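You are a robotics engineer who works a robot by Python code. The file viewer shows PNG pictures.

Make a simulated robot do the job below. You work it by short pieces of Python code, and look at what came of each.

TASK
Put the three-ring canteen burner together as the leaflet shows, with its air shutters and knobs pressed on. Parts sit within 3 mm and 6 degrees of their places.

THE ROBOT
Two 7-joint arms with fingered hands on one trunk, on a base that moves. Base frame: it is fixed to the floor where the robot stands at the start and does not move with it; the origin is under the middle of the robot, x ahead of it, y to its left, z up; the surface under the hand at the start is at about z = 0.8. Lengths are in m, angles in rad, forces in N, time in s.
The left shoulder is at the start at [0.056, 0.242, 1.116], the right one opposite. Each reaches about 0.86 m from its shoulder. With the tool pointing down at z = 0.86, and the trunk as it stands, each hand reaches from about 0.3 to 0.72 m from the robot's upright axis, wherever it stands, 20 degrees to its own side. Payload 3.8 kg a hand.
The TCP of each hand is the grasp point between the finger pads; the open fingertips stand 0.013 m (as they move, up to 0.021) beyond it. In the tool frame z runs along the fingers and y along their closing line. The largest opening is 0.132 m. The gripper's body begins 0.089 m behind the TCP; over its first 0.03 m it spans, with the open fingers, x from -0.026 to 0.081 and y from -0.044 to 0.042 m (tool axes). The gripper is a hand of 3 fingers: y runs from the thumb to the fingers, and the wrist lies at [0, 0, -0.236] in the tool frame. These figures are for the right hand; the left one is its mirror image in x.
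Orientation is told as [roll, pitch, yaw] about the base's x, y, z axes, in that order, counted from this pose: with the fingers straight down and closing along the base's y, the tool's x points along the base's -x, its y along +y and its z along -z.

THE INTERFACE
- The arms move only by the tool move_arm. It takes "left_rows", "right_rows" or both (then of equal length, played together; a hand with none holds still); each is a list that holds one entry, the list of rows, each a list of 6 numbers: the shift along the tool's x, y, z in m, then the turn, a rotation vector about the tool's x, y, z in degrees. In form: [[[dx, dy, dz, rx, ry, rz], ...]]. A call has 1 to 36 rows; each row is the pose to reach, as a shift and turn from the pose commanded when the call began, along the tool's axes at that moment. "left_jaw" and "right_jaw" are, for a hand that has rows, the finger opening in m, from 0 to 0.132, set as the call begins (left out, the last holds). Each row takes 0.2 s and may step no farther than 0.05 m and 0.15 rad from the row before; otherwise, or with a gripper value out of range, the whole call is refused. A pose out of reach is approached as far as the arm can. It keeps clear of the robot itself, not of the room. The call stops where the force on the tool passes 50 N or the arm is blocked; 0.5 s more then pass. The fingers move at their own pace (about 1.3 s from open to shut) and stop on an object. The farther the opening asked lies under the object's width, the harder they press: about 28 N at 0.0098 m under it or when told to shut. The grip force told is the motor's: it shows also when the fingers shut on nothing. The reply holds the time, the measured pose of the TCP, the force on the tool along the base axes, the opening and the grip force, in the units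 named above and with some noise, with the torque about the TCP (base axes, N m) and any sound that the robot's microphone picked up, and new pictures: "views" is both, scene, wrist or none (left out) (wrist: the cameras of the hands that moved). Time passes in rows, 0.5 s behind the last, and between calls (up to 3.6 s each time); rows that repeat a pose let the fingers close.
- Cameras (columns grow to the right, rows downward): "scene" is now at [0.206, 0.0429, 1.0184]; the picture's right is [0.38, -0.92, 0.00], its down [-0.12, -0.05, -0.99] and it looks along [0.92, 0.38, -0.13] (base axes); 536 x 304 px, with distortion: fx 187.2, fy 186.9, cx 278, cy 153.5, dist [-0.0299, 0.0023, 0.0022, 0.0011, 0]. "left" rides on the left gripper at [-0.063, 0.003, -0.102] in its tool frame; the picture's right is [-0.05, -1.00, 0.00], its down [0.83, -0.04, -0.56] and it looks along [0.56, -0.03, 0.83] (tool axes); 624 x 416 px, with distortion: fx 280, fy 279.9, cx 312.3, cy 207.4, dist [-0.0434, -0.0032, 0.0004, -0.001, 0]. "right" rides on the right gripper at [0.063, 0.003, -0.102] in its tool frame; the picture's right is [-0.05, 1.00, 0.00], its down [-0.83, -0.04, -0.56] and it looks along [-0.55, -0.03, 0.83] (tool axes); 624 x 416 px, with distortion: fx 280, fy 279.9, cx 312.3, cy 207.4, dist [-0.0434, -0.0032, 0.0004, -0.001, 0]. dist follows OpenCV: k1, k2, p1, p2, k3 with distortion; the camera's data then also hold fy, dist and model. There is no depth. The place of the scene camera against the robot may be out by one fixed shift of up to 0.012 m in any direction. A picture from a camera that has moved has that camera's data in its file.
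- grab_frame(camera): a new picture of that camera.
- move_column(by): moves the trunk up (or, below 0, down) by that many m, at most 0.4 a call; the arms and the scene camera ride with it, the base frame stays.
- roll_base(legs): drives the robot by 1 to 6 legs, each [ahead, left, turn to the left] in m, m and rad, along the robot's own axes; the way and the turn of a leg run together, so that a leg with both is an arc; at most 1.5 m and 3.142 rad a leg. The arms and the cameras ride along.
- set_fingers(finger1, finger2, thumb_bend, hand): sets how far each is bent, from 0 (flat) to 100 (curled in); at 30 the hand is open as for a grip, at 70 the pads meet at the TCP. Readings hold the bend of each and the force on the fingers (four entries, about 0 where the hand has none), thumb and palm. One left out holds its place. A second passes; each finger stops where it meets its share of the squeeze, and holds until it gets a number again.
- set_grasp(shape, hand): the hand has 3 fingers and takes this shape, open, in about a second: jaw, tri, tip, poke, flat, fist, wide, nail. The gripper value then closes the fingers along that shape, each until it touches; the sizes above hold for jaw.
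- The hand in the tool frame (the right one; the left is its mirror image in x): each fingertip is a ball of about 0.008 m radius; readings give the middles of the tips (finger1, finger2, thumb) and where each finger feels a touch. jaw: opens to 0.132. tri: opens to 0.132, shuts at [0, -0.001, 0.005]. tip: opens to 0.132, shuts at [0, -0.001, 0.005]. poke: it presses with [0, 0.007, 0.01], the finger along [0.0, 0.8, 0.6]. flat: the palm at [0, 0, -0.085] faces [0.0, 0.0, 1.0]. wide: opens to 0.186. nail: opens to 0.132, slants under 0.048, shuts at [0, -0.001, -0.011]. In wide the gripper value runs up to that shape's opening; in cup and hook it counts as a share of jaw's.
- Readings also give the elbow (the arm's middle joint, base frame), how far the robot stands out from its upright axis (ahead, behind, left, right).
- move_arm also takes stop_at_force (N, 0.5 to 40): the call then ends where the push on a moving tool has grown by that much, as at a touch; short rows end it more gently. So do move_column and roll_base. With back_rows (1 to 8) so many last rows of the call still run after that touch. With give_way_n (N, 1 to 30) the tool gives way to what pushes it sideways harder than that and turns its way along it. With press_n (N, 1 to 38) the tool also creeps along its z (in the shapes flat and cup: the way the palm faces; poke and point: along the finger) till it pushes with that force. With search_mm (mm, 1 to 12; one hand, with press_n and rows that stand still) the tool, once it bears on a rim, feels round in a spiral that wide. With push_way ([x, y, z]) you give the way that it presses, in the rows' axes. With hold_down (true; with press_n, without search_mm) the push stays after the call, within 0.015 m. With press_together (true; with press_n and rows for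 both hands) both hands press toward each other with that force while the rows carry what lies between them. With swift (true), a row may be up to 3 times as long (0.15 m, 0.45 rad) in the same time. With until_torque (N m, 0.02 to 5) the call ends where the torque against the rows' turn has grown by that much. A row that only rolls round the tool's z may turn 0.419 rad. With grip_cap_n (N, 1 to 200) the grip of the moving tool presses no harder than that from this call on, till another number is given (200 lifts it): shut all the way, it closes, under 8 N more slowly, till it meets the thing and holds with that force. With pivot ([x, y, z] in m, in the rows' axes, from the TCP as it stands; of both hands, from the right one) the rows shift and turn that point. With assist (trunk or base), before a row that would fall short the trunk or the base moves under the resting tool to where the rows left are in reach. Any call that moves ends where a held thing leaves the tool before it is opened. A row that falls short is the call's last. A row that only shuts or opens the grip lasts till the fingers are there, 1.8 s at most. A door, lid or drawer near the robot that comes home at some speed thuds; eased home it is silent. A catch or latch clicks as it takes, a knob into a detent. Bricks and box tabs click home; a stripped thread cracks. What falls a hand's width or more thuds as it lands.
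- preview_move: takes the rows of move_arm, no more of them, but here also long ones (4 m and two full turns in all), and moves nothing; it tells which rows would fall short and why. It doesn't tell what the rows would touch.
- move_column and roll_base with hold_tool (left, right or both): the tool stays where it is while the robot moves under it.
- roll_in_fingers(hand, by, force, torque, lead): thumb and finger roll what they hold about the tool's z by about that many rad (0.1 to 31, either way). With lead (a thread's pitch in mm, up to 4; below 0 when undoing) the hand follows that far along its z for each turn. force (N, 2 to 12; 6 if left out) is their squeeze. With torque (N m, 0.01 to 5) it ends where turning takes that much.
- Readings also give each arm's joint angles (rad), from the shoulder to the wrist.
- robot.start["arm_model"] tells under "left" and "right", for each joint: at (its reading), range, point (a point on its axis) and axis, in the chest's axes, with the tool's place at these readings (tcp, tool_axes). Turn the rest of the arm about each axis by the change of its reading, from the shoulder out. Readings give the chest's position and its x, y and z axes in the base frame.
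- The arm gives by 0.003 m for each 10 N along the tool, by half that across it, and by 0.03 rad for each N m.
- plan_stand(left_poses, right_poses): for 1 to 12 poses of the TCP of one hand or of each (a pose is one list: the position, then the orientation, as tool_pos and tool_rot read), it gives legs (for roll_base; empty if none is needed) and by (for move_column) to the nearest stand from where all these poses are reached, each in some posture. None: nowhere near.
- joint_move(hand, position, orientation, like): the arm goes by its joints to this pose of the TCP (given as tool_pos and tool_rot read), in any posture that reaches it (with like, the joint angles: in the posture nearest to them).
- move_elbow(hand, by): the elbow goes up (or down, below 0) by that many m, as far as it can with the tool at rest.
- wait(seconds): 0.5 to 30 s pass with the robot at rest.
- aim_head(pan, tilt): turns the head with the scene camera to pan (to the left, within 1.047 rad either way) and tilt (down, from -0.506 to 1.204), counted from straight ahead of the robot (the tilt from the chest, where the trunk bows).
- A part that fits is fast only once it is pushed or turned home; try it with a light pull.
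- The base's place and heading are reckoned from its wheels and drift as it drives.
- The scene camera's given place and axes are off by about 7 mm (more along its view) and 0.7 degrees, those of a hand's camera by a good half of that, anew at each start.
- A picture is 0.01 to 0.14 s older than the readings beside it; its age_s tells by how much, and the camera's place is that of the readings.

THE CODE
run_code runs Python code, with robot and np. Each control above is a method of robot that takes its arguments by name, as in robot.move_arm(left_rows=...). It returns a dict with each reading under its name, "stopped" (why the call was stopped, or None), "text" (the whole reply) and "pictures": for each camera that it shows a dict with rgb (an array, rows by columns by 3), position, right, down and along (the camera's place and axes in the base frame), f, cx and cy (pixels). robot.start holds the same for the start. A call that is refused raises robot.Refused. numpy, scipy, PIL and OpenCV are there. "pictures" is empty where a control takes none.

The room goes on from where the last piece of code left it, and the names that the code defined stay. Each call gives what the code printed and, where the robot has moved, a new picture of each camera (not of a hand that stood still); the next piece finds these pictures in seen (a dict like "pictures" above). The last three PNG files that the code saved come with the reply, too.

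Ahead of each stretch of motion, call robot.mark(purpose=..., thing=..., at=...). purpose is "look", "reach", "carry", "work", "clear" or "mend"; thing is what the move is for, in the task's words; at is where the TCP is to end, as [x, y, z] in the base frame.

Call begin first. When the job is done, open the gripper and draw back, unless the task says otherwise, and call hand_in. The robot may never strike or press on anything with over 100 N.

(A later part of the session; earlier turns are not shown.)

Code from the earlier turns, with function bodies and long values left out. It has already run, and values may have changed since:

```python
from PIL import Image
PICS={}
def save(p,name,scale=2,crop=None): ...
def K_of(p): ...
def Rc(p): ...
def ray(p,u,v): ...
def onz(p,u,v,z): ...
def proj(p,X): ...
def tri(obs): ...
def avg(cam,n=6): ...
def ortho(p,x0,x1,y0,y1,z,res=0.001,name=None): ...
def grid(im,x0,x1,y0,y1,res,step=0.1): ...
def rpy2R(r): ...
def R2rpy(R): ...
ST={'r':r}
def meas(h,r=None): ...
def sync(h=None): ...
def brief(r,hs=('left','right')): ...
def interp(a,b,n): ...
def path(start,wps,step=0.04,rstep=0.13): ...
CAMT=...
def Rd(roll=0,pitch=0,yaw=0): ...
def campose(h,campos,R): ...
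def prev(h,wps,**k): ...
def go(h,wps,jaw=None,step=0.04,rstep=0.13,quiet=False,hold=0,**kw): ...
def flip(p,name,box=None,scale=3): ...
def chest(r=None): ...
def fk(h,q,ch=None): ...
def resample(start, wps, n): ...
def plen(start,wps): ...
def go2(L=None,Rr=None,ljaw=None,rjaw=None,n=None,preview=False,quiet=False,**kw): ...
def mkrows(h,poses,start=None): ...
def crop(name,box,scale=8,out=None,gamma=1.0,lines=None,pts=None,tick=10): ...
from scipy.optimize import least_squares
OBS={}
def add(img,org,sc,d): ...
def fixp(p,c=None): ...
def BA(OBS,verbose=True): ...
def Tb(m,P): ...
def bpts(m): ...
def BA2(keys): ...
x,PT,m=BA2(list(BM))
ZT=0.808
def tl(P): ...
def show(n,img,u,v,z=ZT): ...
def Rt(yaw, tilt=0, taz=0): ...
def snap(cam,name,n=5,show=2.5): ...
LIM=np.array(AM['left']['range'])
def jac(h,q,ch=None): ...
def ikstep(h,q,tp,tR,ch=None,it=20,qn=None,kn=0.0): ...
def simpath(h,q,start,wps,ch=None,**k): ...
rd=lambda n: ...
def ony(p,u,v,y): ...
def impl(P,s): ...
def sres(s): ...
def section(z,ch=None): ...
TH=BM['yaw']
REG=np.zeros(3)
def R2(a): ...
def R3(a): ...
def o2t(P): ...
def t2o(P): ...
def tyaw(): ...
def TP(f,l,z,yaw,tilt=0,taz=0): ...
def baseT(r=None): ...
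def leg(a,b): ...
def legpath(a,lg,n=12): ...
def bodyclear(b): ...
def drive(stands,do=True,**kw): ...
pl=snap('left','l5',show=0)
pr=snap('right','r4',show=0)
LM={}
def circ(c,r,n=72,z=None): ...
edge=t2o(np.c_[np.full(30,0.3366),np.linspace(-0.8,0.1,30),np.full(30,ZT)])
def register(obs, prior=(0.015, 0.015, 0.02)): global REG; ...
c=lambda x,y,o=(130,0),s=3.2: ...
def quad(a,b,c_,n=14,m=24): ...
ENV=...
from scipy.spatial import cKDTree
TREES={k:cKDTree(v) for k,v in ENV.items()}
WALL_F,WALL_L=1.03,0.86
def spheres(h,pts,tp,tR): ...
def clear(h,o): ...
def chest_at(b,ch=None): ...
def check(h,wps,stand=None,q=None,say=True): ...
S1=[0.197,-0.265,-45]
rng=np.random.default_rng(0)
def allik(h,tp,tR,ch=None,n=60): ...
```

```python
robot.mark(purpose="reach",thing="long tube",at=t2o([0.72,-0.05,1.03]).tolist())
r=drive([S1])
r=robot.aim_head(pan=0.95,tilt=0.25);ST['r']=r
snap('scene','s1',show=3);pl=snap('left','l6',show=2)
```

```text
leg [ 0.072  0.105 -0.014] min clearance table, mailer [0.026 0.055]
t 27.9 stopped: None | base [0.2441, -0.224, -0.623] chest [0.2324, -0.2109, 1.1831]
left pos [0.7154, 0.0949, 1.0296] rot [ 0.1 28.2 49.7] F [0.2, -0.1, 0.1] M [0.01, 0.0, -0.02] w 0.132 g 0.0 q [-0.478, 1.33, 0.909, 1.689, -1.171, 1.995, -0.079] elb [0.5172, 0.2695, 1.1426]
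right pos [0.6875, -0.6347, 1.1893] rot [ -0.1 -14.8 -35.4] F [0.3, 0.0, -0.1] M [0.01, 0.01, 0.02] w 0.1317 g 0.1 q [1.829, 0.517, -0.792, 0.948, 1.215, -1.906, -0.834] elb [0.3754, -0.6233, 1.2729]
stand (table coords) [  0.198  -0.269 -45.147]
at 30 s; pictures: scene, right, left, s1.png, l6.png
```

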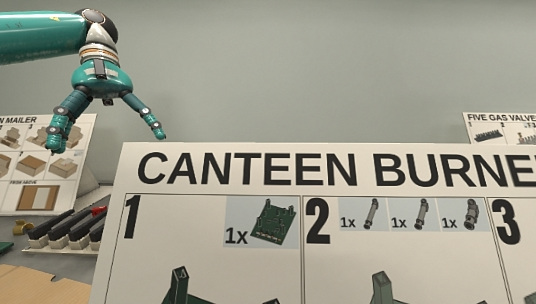

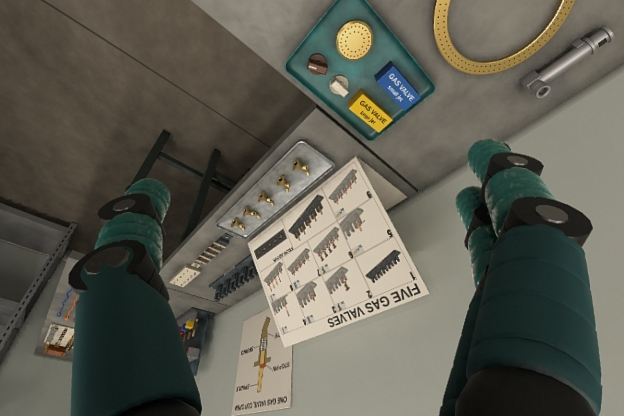

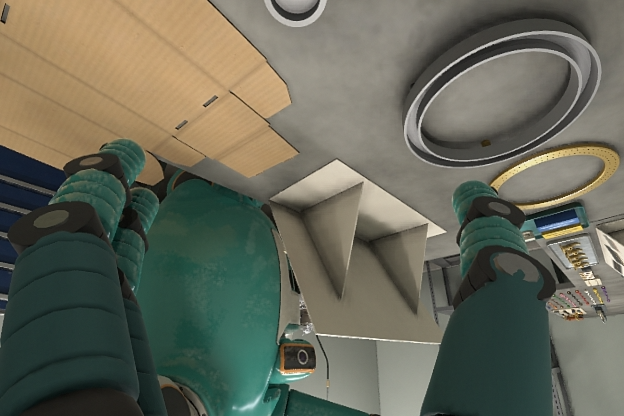

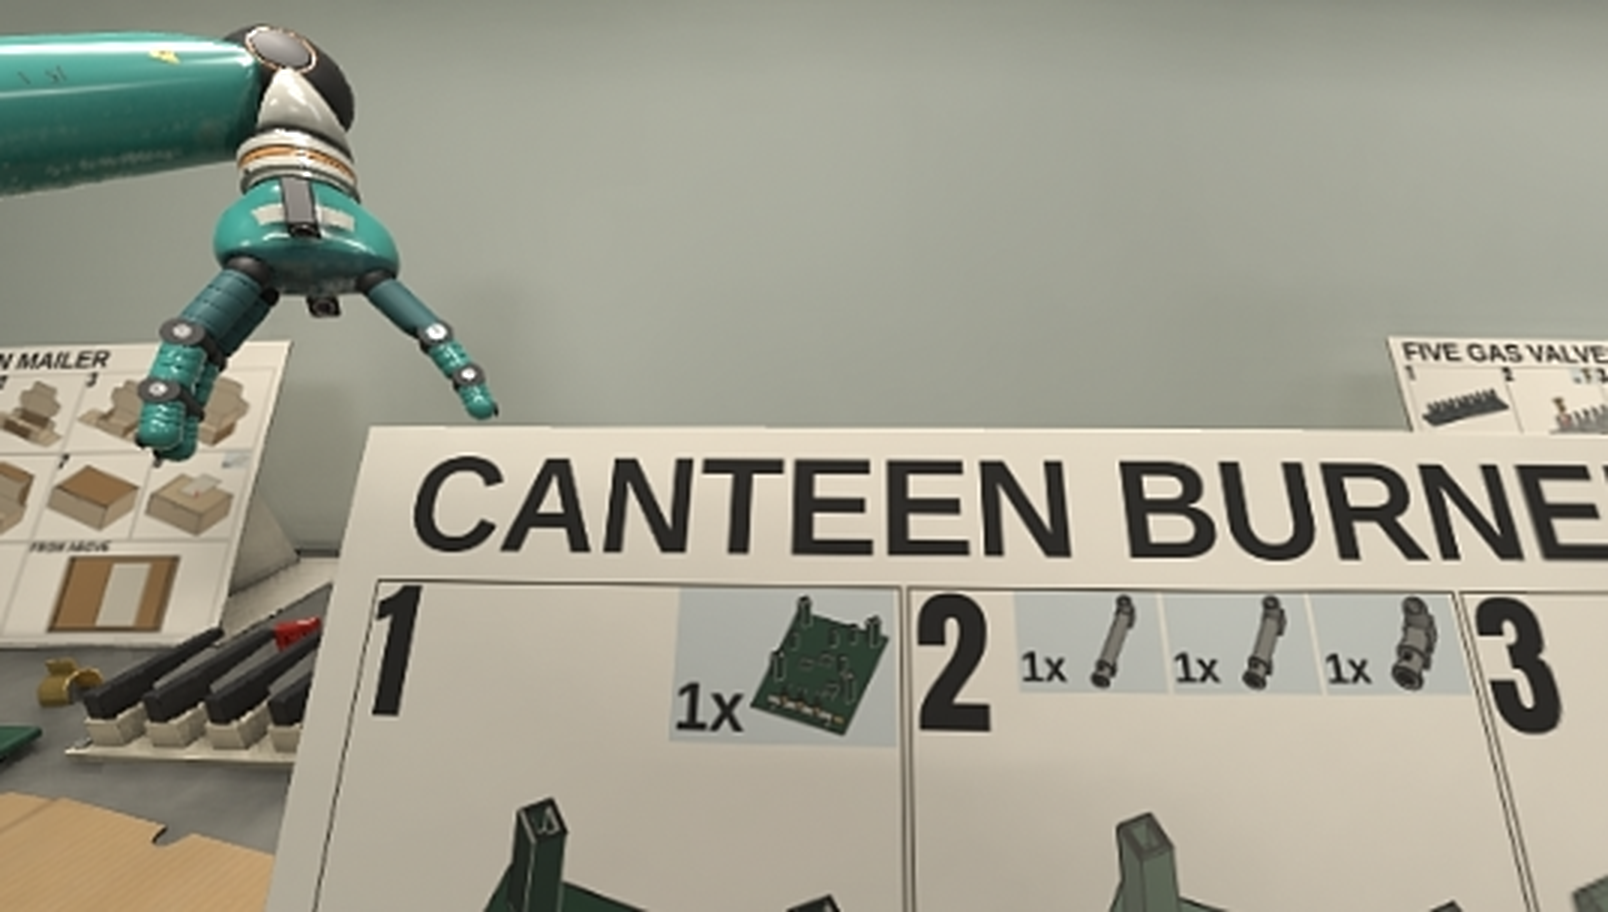

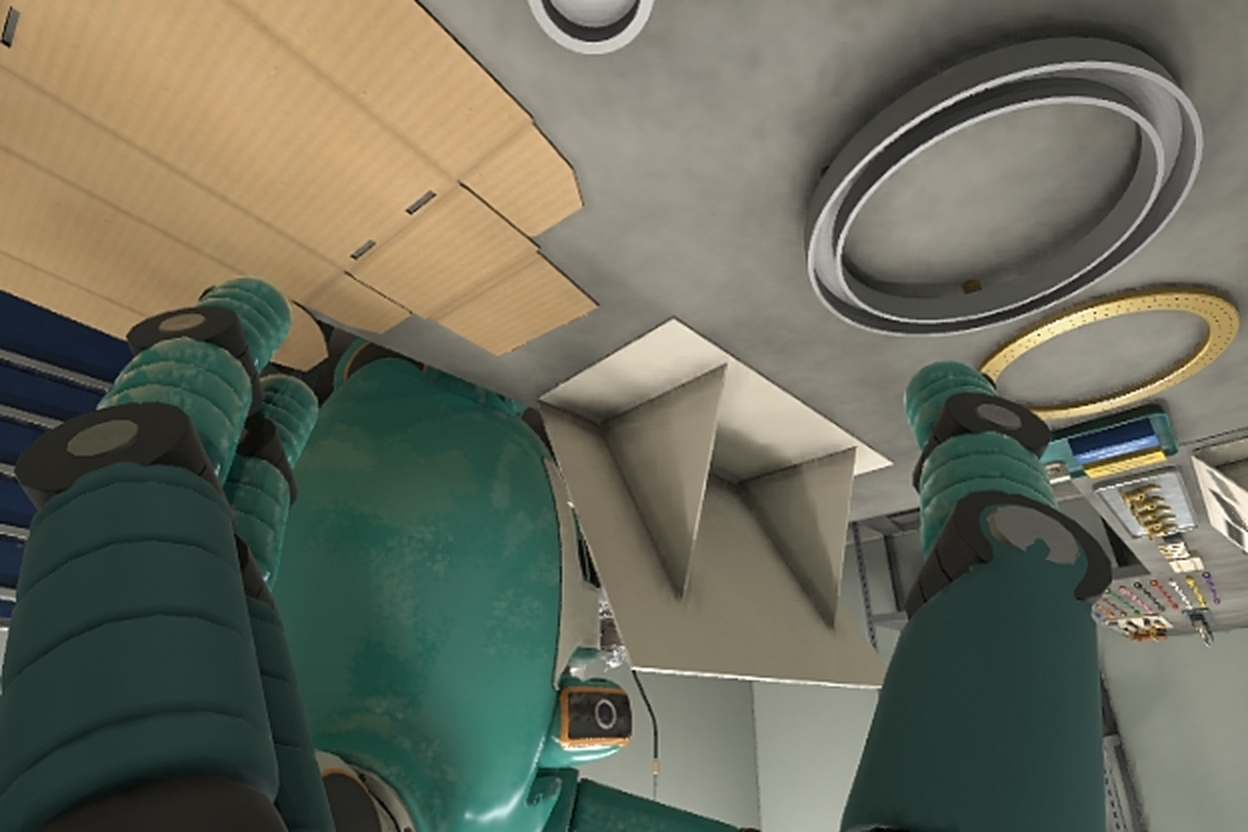

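```python
print(o2t(meas('left')[0]))
w=[TP(0.74,-0.07,0.95,62,12,0),TP(0.93,-0.165,0.92,90)]
q=check('left',w+[TP(0.952,-0.17,0.825,90)])
robot.mark(purpose="reach",thing="long tube",at=w[-1][0].tolist())
r=go2(w[:1],ljaw=0.06)
print(r['left_fingertips'],r['left_bend'])
q=check('left',w[1:]+[TP(0.952,-0.17,0.825,90)])
if q[1]<1.6:
    r=go2(w[1:]);pl=snap('left','l7',show=2.5)
```

```text
[ 0.71438833 -0.03196494  1.0301    ]
left err max 0.0000/0.000 end 0.0000 q [ 0.76  1.13 -0.46  0.88 -1.92  1.51  0.55] elbowT [ 0.685 -0.039  1.091] {'labelbox': (0.079, 'cam'), 'backwall': (0.026, 'wrist'), 'leaflet': (0.117, 'upper')}
t 31.5 stopped: None | base [0.2443, -0.2239, -0.623] chest [0.2323, -0.2113, 1.1826]
left pos [0.7456, 0.0591, 0.9505] rot [-10.8  -5.8  71.8] F [-0.5, -0.3, -0.2] M [-0.02, -0.03, 0.01] w 0.0615 g 1.0 q [-0.686, 1.384, 0.78, 2.231, -1.796, 1.517, 0.642] elb [0.5023, 0.2775, 1.1724]
  >> left joints allow a turn about the tool's z of: [3.665, -2.443]
[[-0.0116, 0.0361, 0.0042], [0.0123, 0.036, 0.0046], [0.0004, -0.043, 0.0035]] [53.0, 53.0, 50.0]
left err max 0.0609/0.109 end 0.0609 q [-1.15  2.57  0.22  1.26 -0.33  0.65  0.32] elbowT [ 0.666 -0.089  1.296] {'labelbox': (0.079, 'cam'), 'backwall': (0.031, 'hand')}
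at 31 s; pictures: scene, left
```

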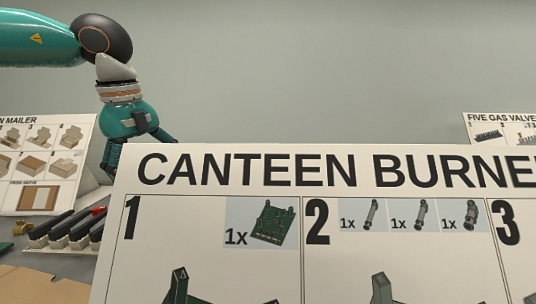

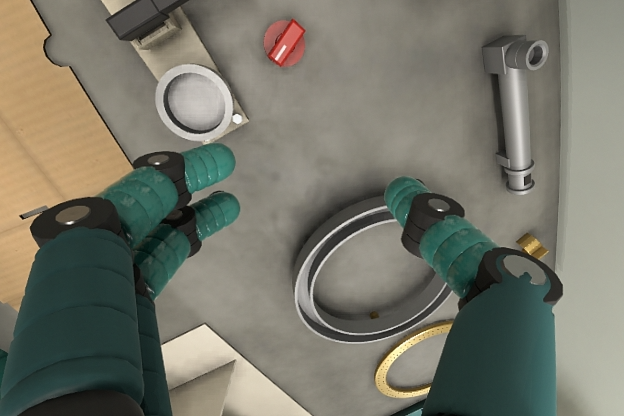

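```python
pl=snap('left','l7',show=2.5)
robot.mark(purpose="reach",thing="long tube",at=w[-1][0].tolist())
r=robot.move_elbow(hand='left',by=-0.06);ST['r']=r;brief(r,['left'])
q=check('left',w[1:]+[TP(0.952,-0.17,0.825,90)])
```

```text
t 32.6 stopped: None | base [0.2443, -0.2239, -0.623] chest [0.2324, -0.2124, 1.1808]
left pos [0.7458, 0.0592, 0.9512] rot [-10.8  -5.7  71.7] F [0.4, -0.7, 0.6] M [0.01, 0.01, -0.01] w 0.0604 g 0.0 q [-0.475, 1.237, 0.737, 2.248, -1.861, 1.714, 0.586] elb [0.5041, 0.2702, 1.113]
left err max 0.0000/0.000 end 0.0000 q [ 0.75  1.11 -0.36  0.89 -1.99  1.54  0.54] elbowT [ 0.683 -0.041  1.081] {'labelbox': (0.079, 'cam'), 'backwall': (0.026, 'wrist'), 'leaflet': (0.114, 'upper')}
at 33 s; pictures: scene, l7.png
```

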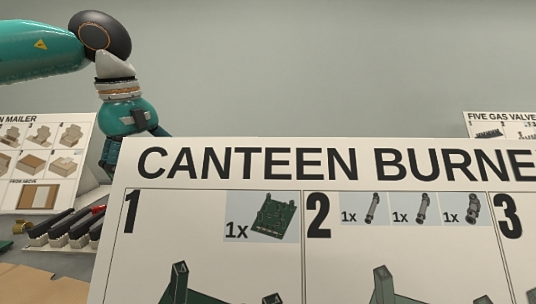

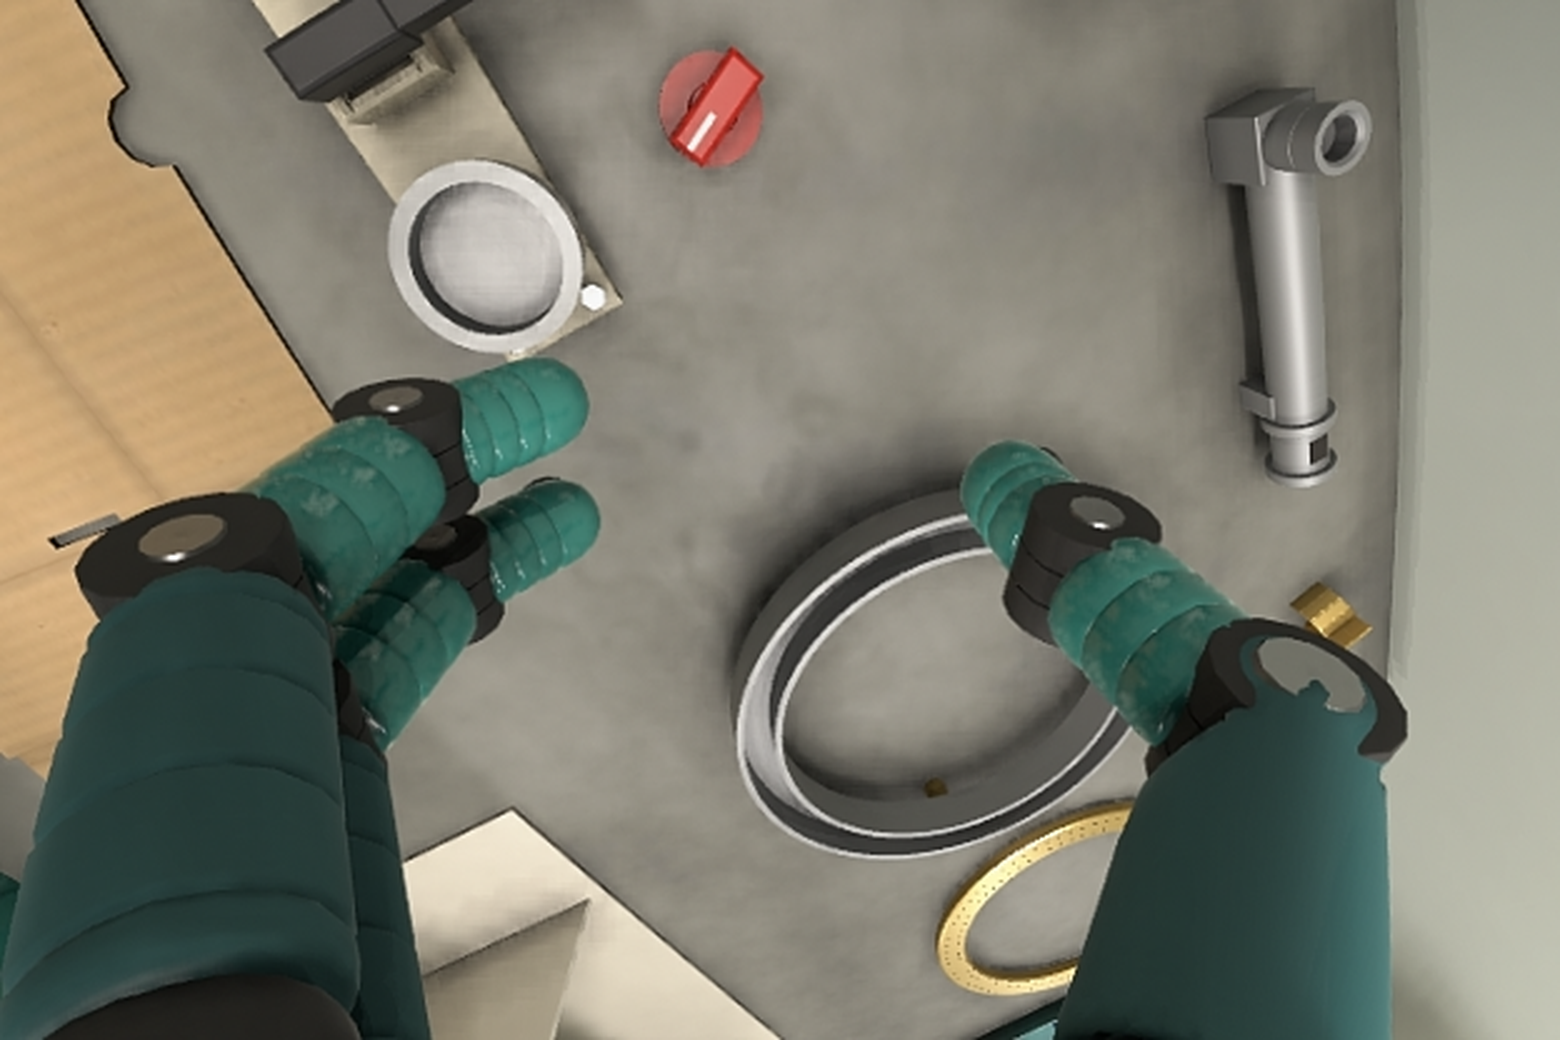

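```python
def toolcam(p):
    # the picture's camera expressed in the tool frame
    h=p['cam'];q=dict(p);q.pop('raw',None);q['position']=CAMT[h][0].copy();q['right'],q['down'],q['along']=CAMT[h][1].T
    return fixp(q)
def onx(p,u,v,x):
    d=ray(p,u,v); o=np.array(p['position']); return o+d*(x-o[0])/d[0]
for n,pts in [('l7',[(396,400,-0.021),(182,538,-0.022),(1097,512,-0.009),(1310,675,-0.010),(548,400,-0.0116),(562,518,0.0123),(1003,482,0)]),('l2',[(228,405,-0.021),(128,550,-0.022),(1248,520,-0.009),(1292,668,-0.010)])]:
    t=toolcam(PICS[n]);print(n,[onx(t,u/2.5,v/2.5,x).round(4).tolist() for u,v,x in pts])
print(rd('l7')['left_fingertips'],ST['r']['left_fingertips'])
robot.mark(purpose="reach",thing="long tube",at=w[-1][0].tolist())
r=go2(w[1:]);pl=snap('left','l8',show=2.5);print(r['left_fingertips'])
```

```text
l7 [[-0.021, 0.0467, -0.0171], [-0.022, 0.0517, -0.0498], [-0.009, -0.0498, -0.0171], [-0.01, -0.0611, -0.0494], [-0.0116, 0.034, 0.0049], [0.0123, 0.0347, 0.0057], [0.0, -0.0442, 0.0056]]
l2 [[-0.021, 0.0668, -0.0206], [-0.022, 0.0552, -0.0519], [-0.009, -0.073, -0.0172], [-0.01, -0.0596, -0.0484]]
[[-0.0116, 0.0361, 0.0042], [0.0123, 0.036, 0.0046], [0.0004, -0.043, 0.0035]] [[-0.0127, 0.0379, 0.0053], [0.012, 0.0381, 0.0049], [-0.0004, -0.0406, 0.0036]]
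t 34.1 stopped: None | base [0.2443, -0.2239, -0.623] chest [0.2325, -0.2112, 1.182]
left pos [0.9496, 0.0011, 0.9212] rot [ 0.1 -0.1 99.6] F [0.2, 0.7, 0.4] M [-0.03, 0.02, -0.01] w 0.0604 g 0.1 q [0.707, 1.258, -0.274, 1.148, -1.897, 1.733, 0.668] elb [0.6786, 0.1174, 1.1205]
  >> left joints allow a turn about the tool's z of: [3.665, -2.443]
[[-0.0127, 0.0379, 0.0053], [0.012, 0.0381, 0.0049], [-0.0004, -0.0406, 0.0036]]
at 34 s; pictures: scene, left, l8.png
```

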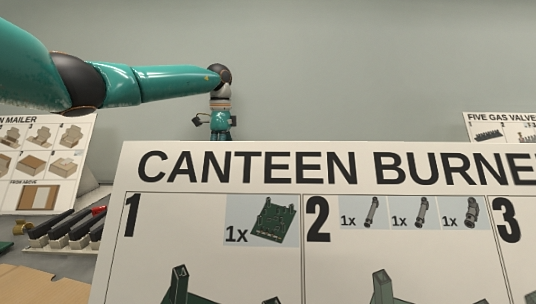

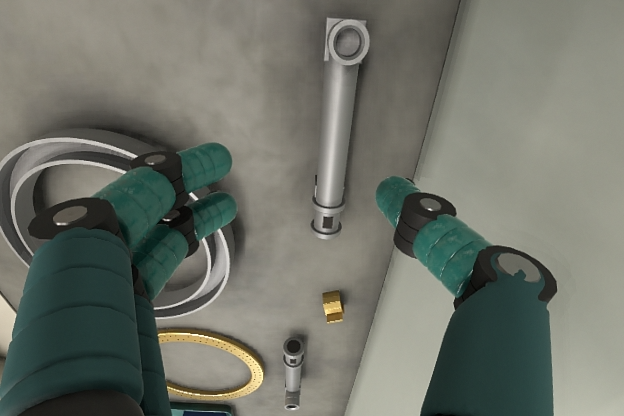

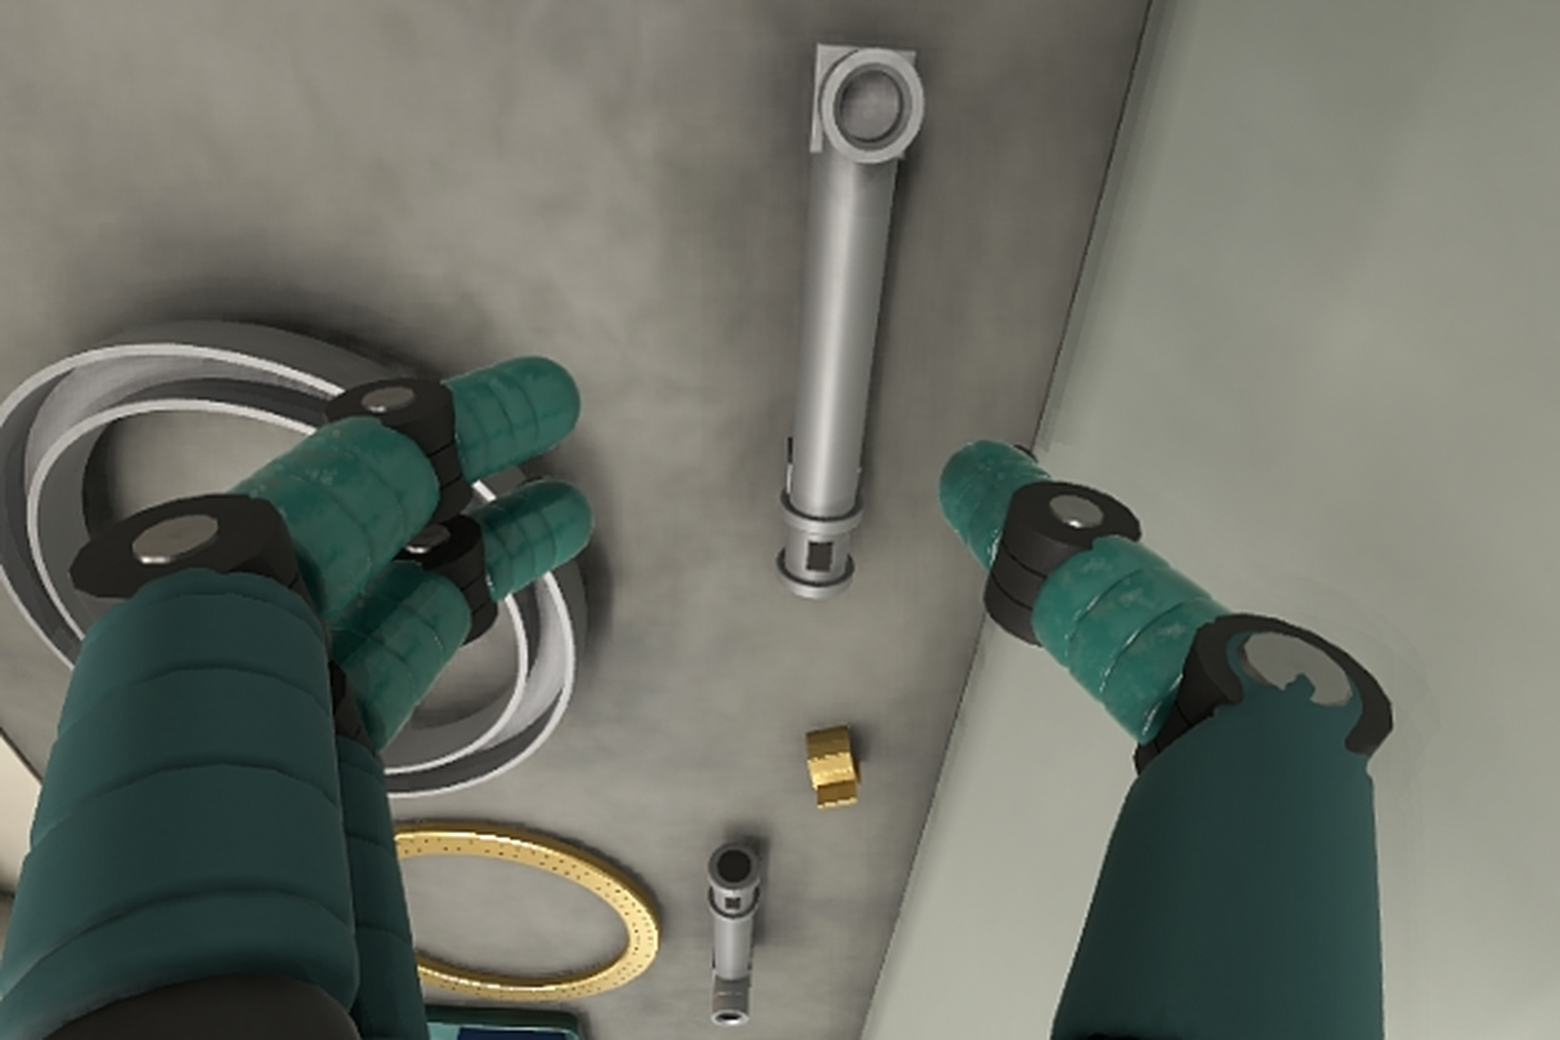

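```python
a=crop('l7',(470,25,565,205),8,gamma=0.9);b=crop('l8',(295,10,390,250),6,gamma=0.9)
Image.fromarray(np.hstack([a,b])).save('c1.png')
```

```text
at 34 s; pictures: c1.png
```

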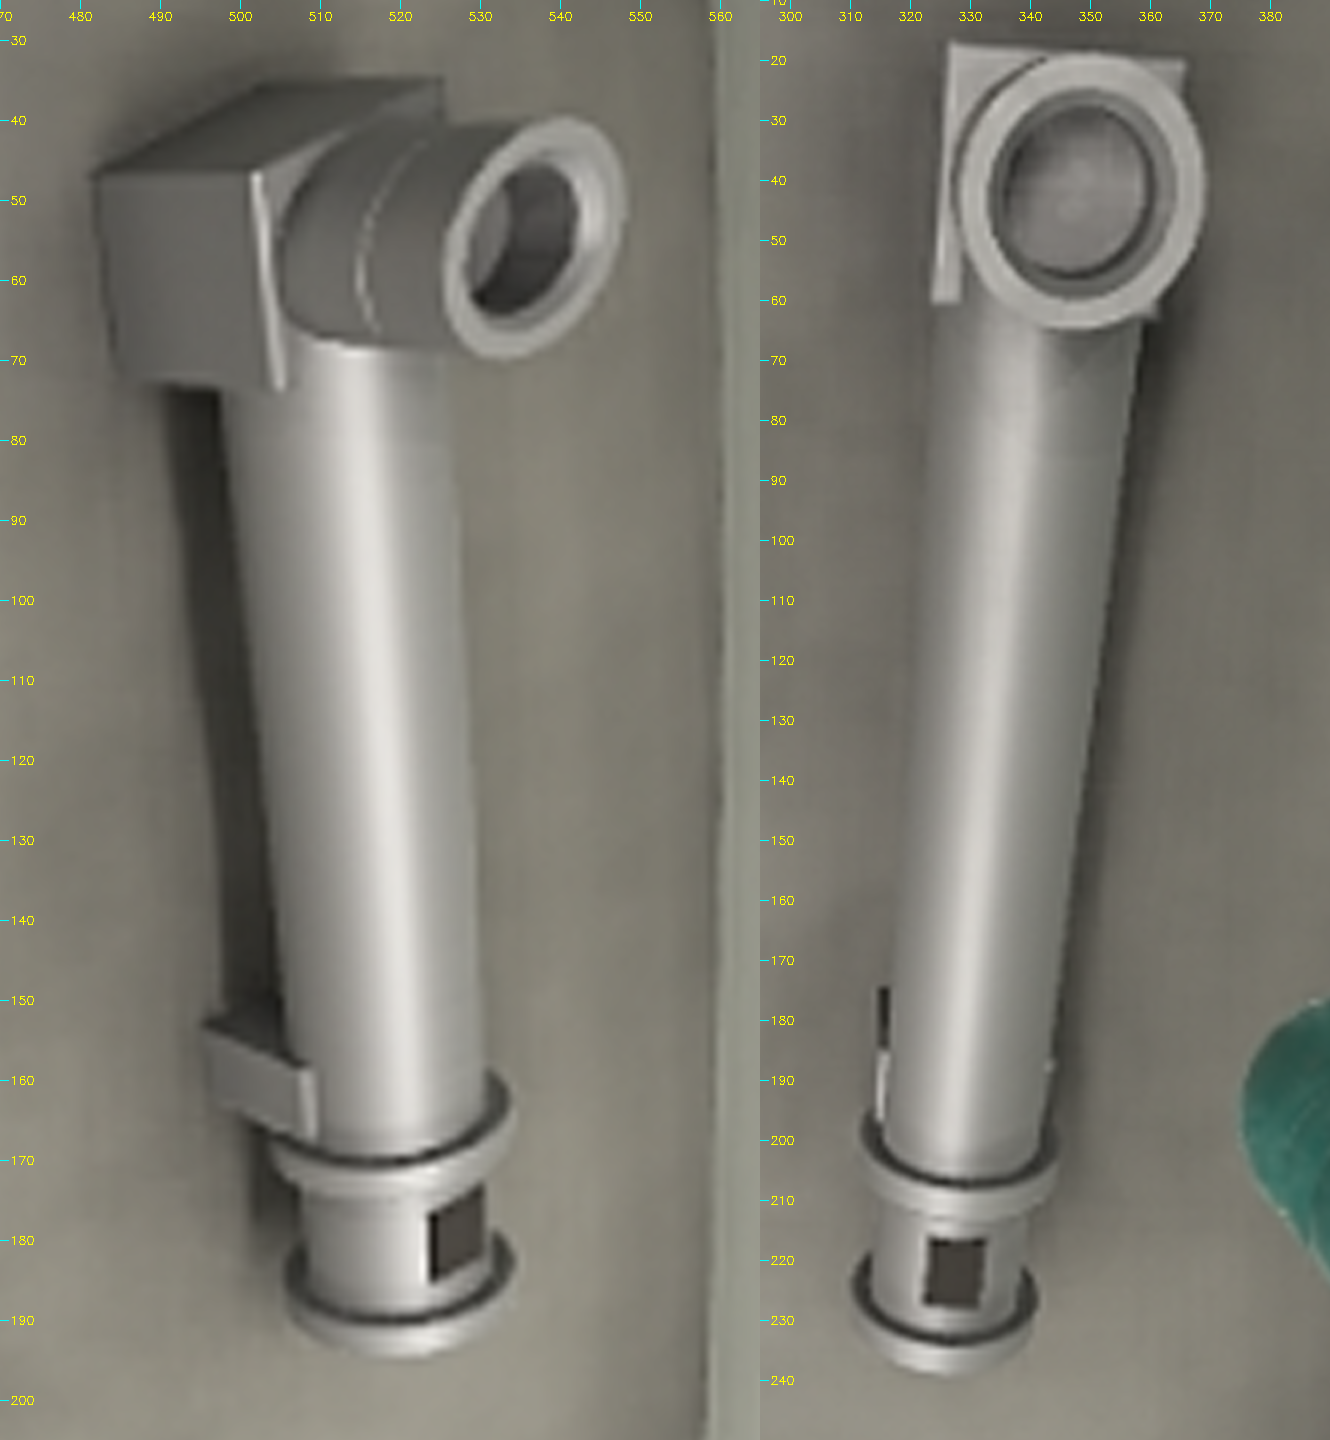

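```python
add('l7',(470,25),8,dict(t_s=(535,237.5),t_bn=(256,172),t_bf=(443,77),t_fn=(279,391),t_w=(457,1235),t_ft=(303,1070)))
add('l8',(295,10),6,dict(t_s=(319.5,191.5),t_bn=(189,42),t_bf=(427,59),t_fn=(171,303),t_w=(194,1273),t_ft=(118,1051)))
TT={}
for k in ['t_s','t_bn','t_bf','t_fn','t_w','t_ft']:
    X,e=tri([(PICS[i],*uv) for i,uv in OBS[k].items()]);TT[k]=X;print(k,o2t(X).round(4),e)
def on_vert(p,u,v,X):
    # height at which the ray passes the vertical through X
    d=ray(p,u,v);o=p['position'];t=np.dot(X[:2]-o[:2],d[:2])/np.dot(d[:2],d[:2]);return o+t*d
print('block bottom',o2t(on_vert(PICS['l7'],470+88/8,25+177/8,TT['t_bn'])),o2t(on_vert(PICS['l7'],470+117/8,25+381/8,TT['t_fn'])),o2t(on_vert(PICS['l7'],470+202/8,25+1023/8,TT['t_ft'])))
print('socket dia',np.linalg.norm(onz(PICS['l8'],295+195/6,10+191/6,TT['t_s'][2])-onz(PICS['l8'],295+444/6,10+191/6,TT['t_s'][2])))
for uv in [(1150,0),(860,1040)]: print('wall',o2t(onz(PICS['l8'],uv[0]/2.5,uv[1]/2.5,ZT)))
```

```text
t_s [ 0.9505 -0.1105  0.8488] [array([ 0.2, -0.8]), array([-0.6,  1.1])]
t_bn [ 0.9388 -0.0992  0.8266] [array([ 0.1, -0.6]), array([-0.4,  0.9])]
t_bf [ 0.9622 -0.0991  0.8266] [array([ 0.2, -0.7]), array([-0.5,  0.9])]
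t_fn [ 0.9388 -0.1227  0.8266] [array([ 0.1, -0.7]), array([-0.4,  0.9])]
t_w [ 0.9521 -0.2448  0.8305] [array([0. , 0.1]), array([ 0.1, -0.1])]
t_ft [ 0.9395 -0.2154  0.82  ] [array([0. , 0.1]), array([ 0. , -0.1])]
block bottom [ 0.93851439 -0.09992814  0.80125287] [ 0.93830042 -0.12365537  0.8017772 ] [ 0.93989648 -0.21498707  0.80129309]
socket dia 0.02240270946375772
wall [ 1.02334328 -0.08248203  0.808     ]
wall [ 1.02968898 -0.72864678  0.808     ]
at 34 s; pictures: none, as the robot has not moved
```

```python
def ball(p,C,r=0.008):
    C=np.array(C,float);d=C-p['position'];D=np.linalg.norm(d);d/=D;a=np.cross(d,[0.3,0.5,0.8]);a/=np.linalg.norm(a);b=np.cross(d,a)
    t=np.linspace(0,2*np.pi,49)[:,None];k=np.sqrt(1-(r/D)**2)
    return C-d*r*r/D+r*k*(a*np.cos(t)+b*np.sin(t))
t=toolcam(PICS['l8']);tips=np.mean([rd('l8')['left_fingertips']],0)
a=crop(t,(170,130,440,250),5.5,'c1',lines=[ball(t,c) for c in tips])
t=toolcam(PICS['l2']);tips=np.mean([rd(n)['left_fingertips'] for n in ['l1','l2','l3','l4','l5','l6']],0);print(tips)
t2=toolcam(PICS['r2']);tips2=np.mean([rd(n)['right_fingertips'] for n in ['r1','r2','r3','r4']],0);print(tips2)
a=np.hstack([crop(t,(90,125,180,235),4.5,lines=[ball(t,c) for c in tips]),crop(t,(435,125,525,235),4.5,lines=[ball(t,c) for c in tips]),crop(t2,(105,125,195,235),4.5,lines=[ball(t2,c) for c in tips2]),crop(t2,(440,125,530,235),4.5,lines=[ball(t2,c) for c in tips2])])
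Image.fromarray(a).save('c2.png')
crop('l7',(30,0,330,160),5,'c3')
```

```text
[[-0.0123  0.0742  0.0051]
 [ 0.0123  0.0746  0.0049]
 [ 0.     -0.075   0.0047]]
[[ 0.0116  0.0739  0.0047]
 [-0.0116  0.0741  0.005 ]
 [-0.0004 -0.0746  0.0045]]
at 34 s; pictures: c1.png, c2.png, c3.png
```

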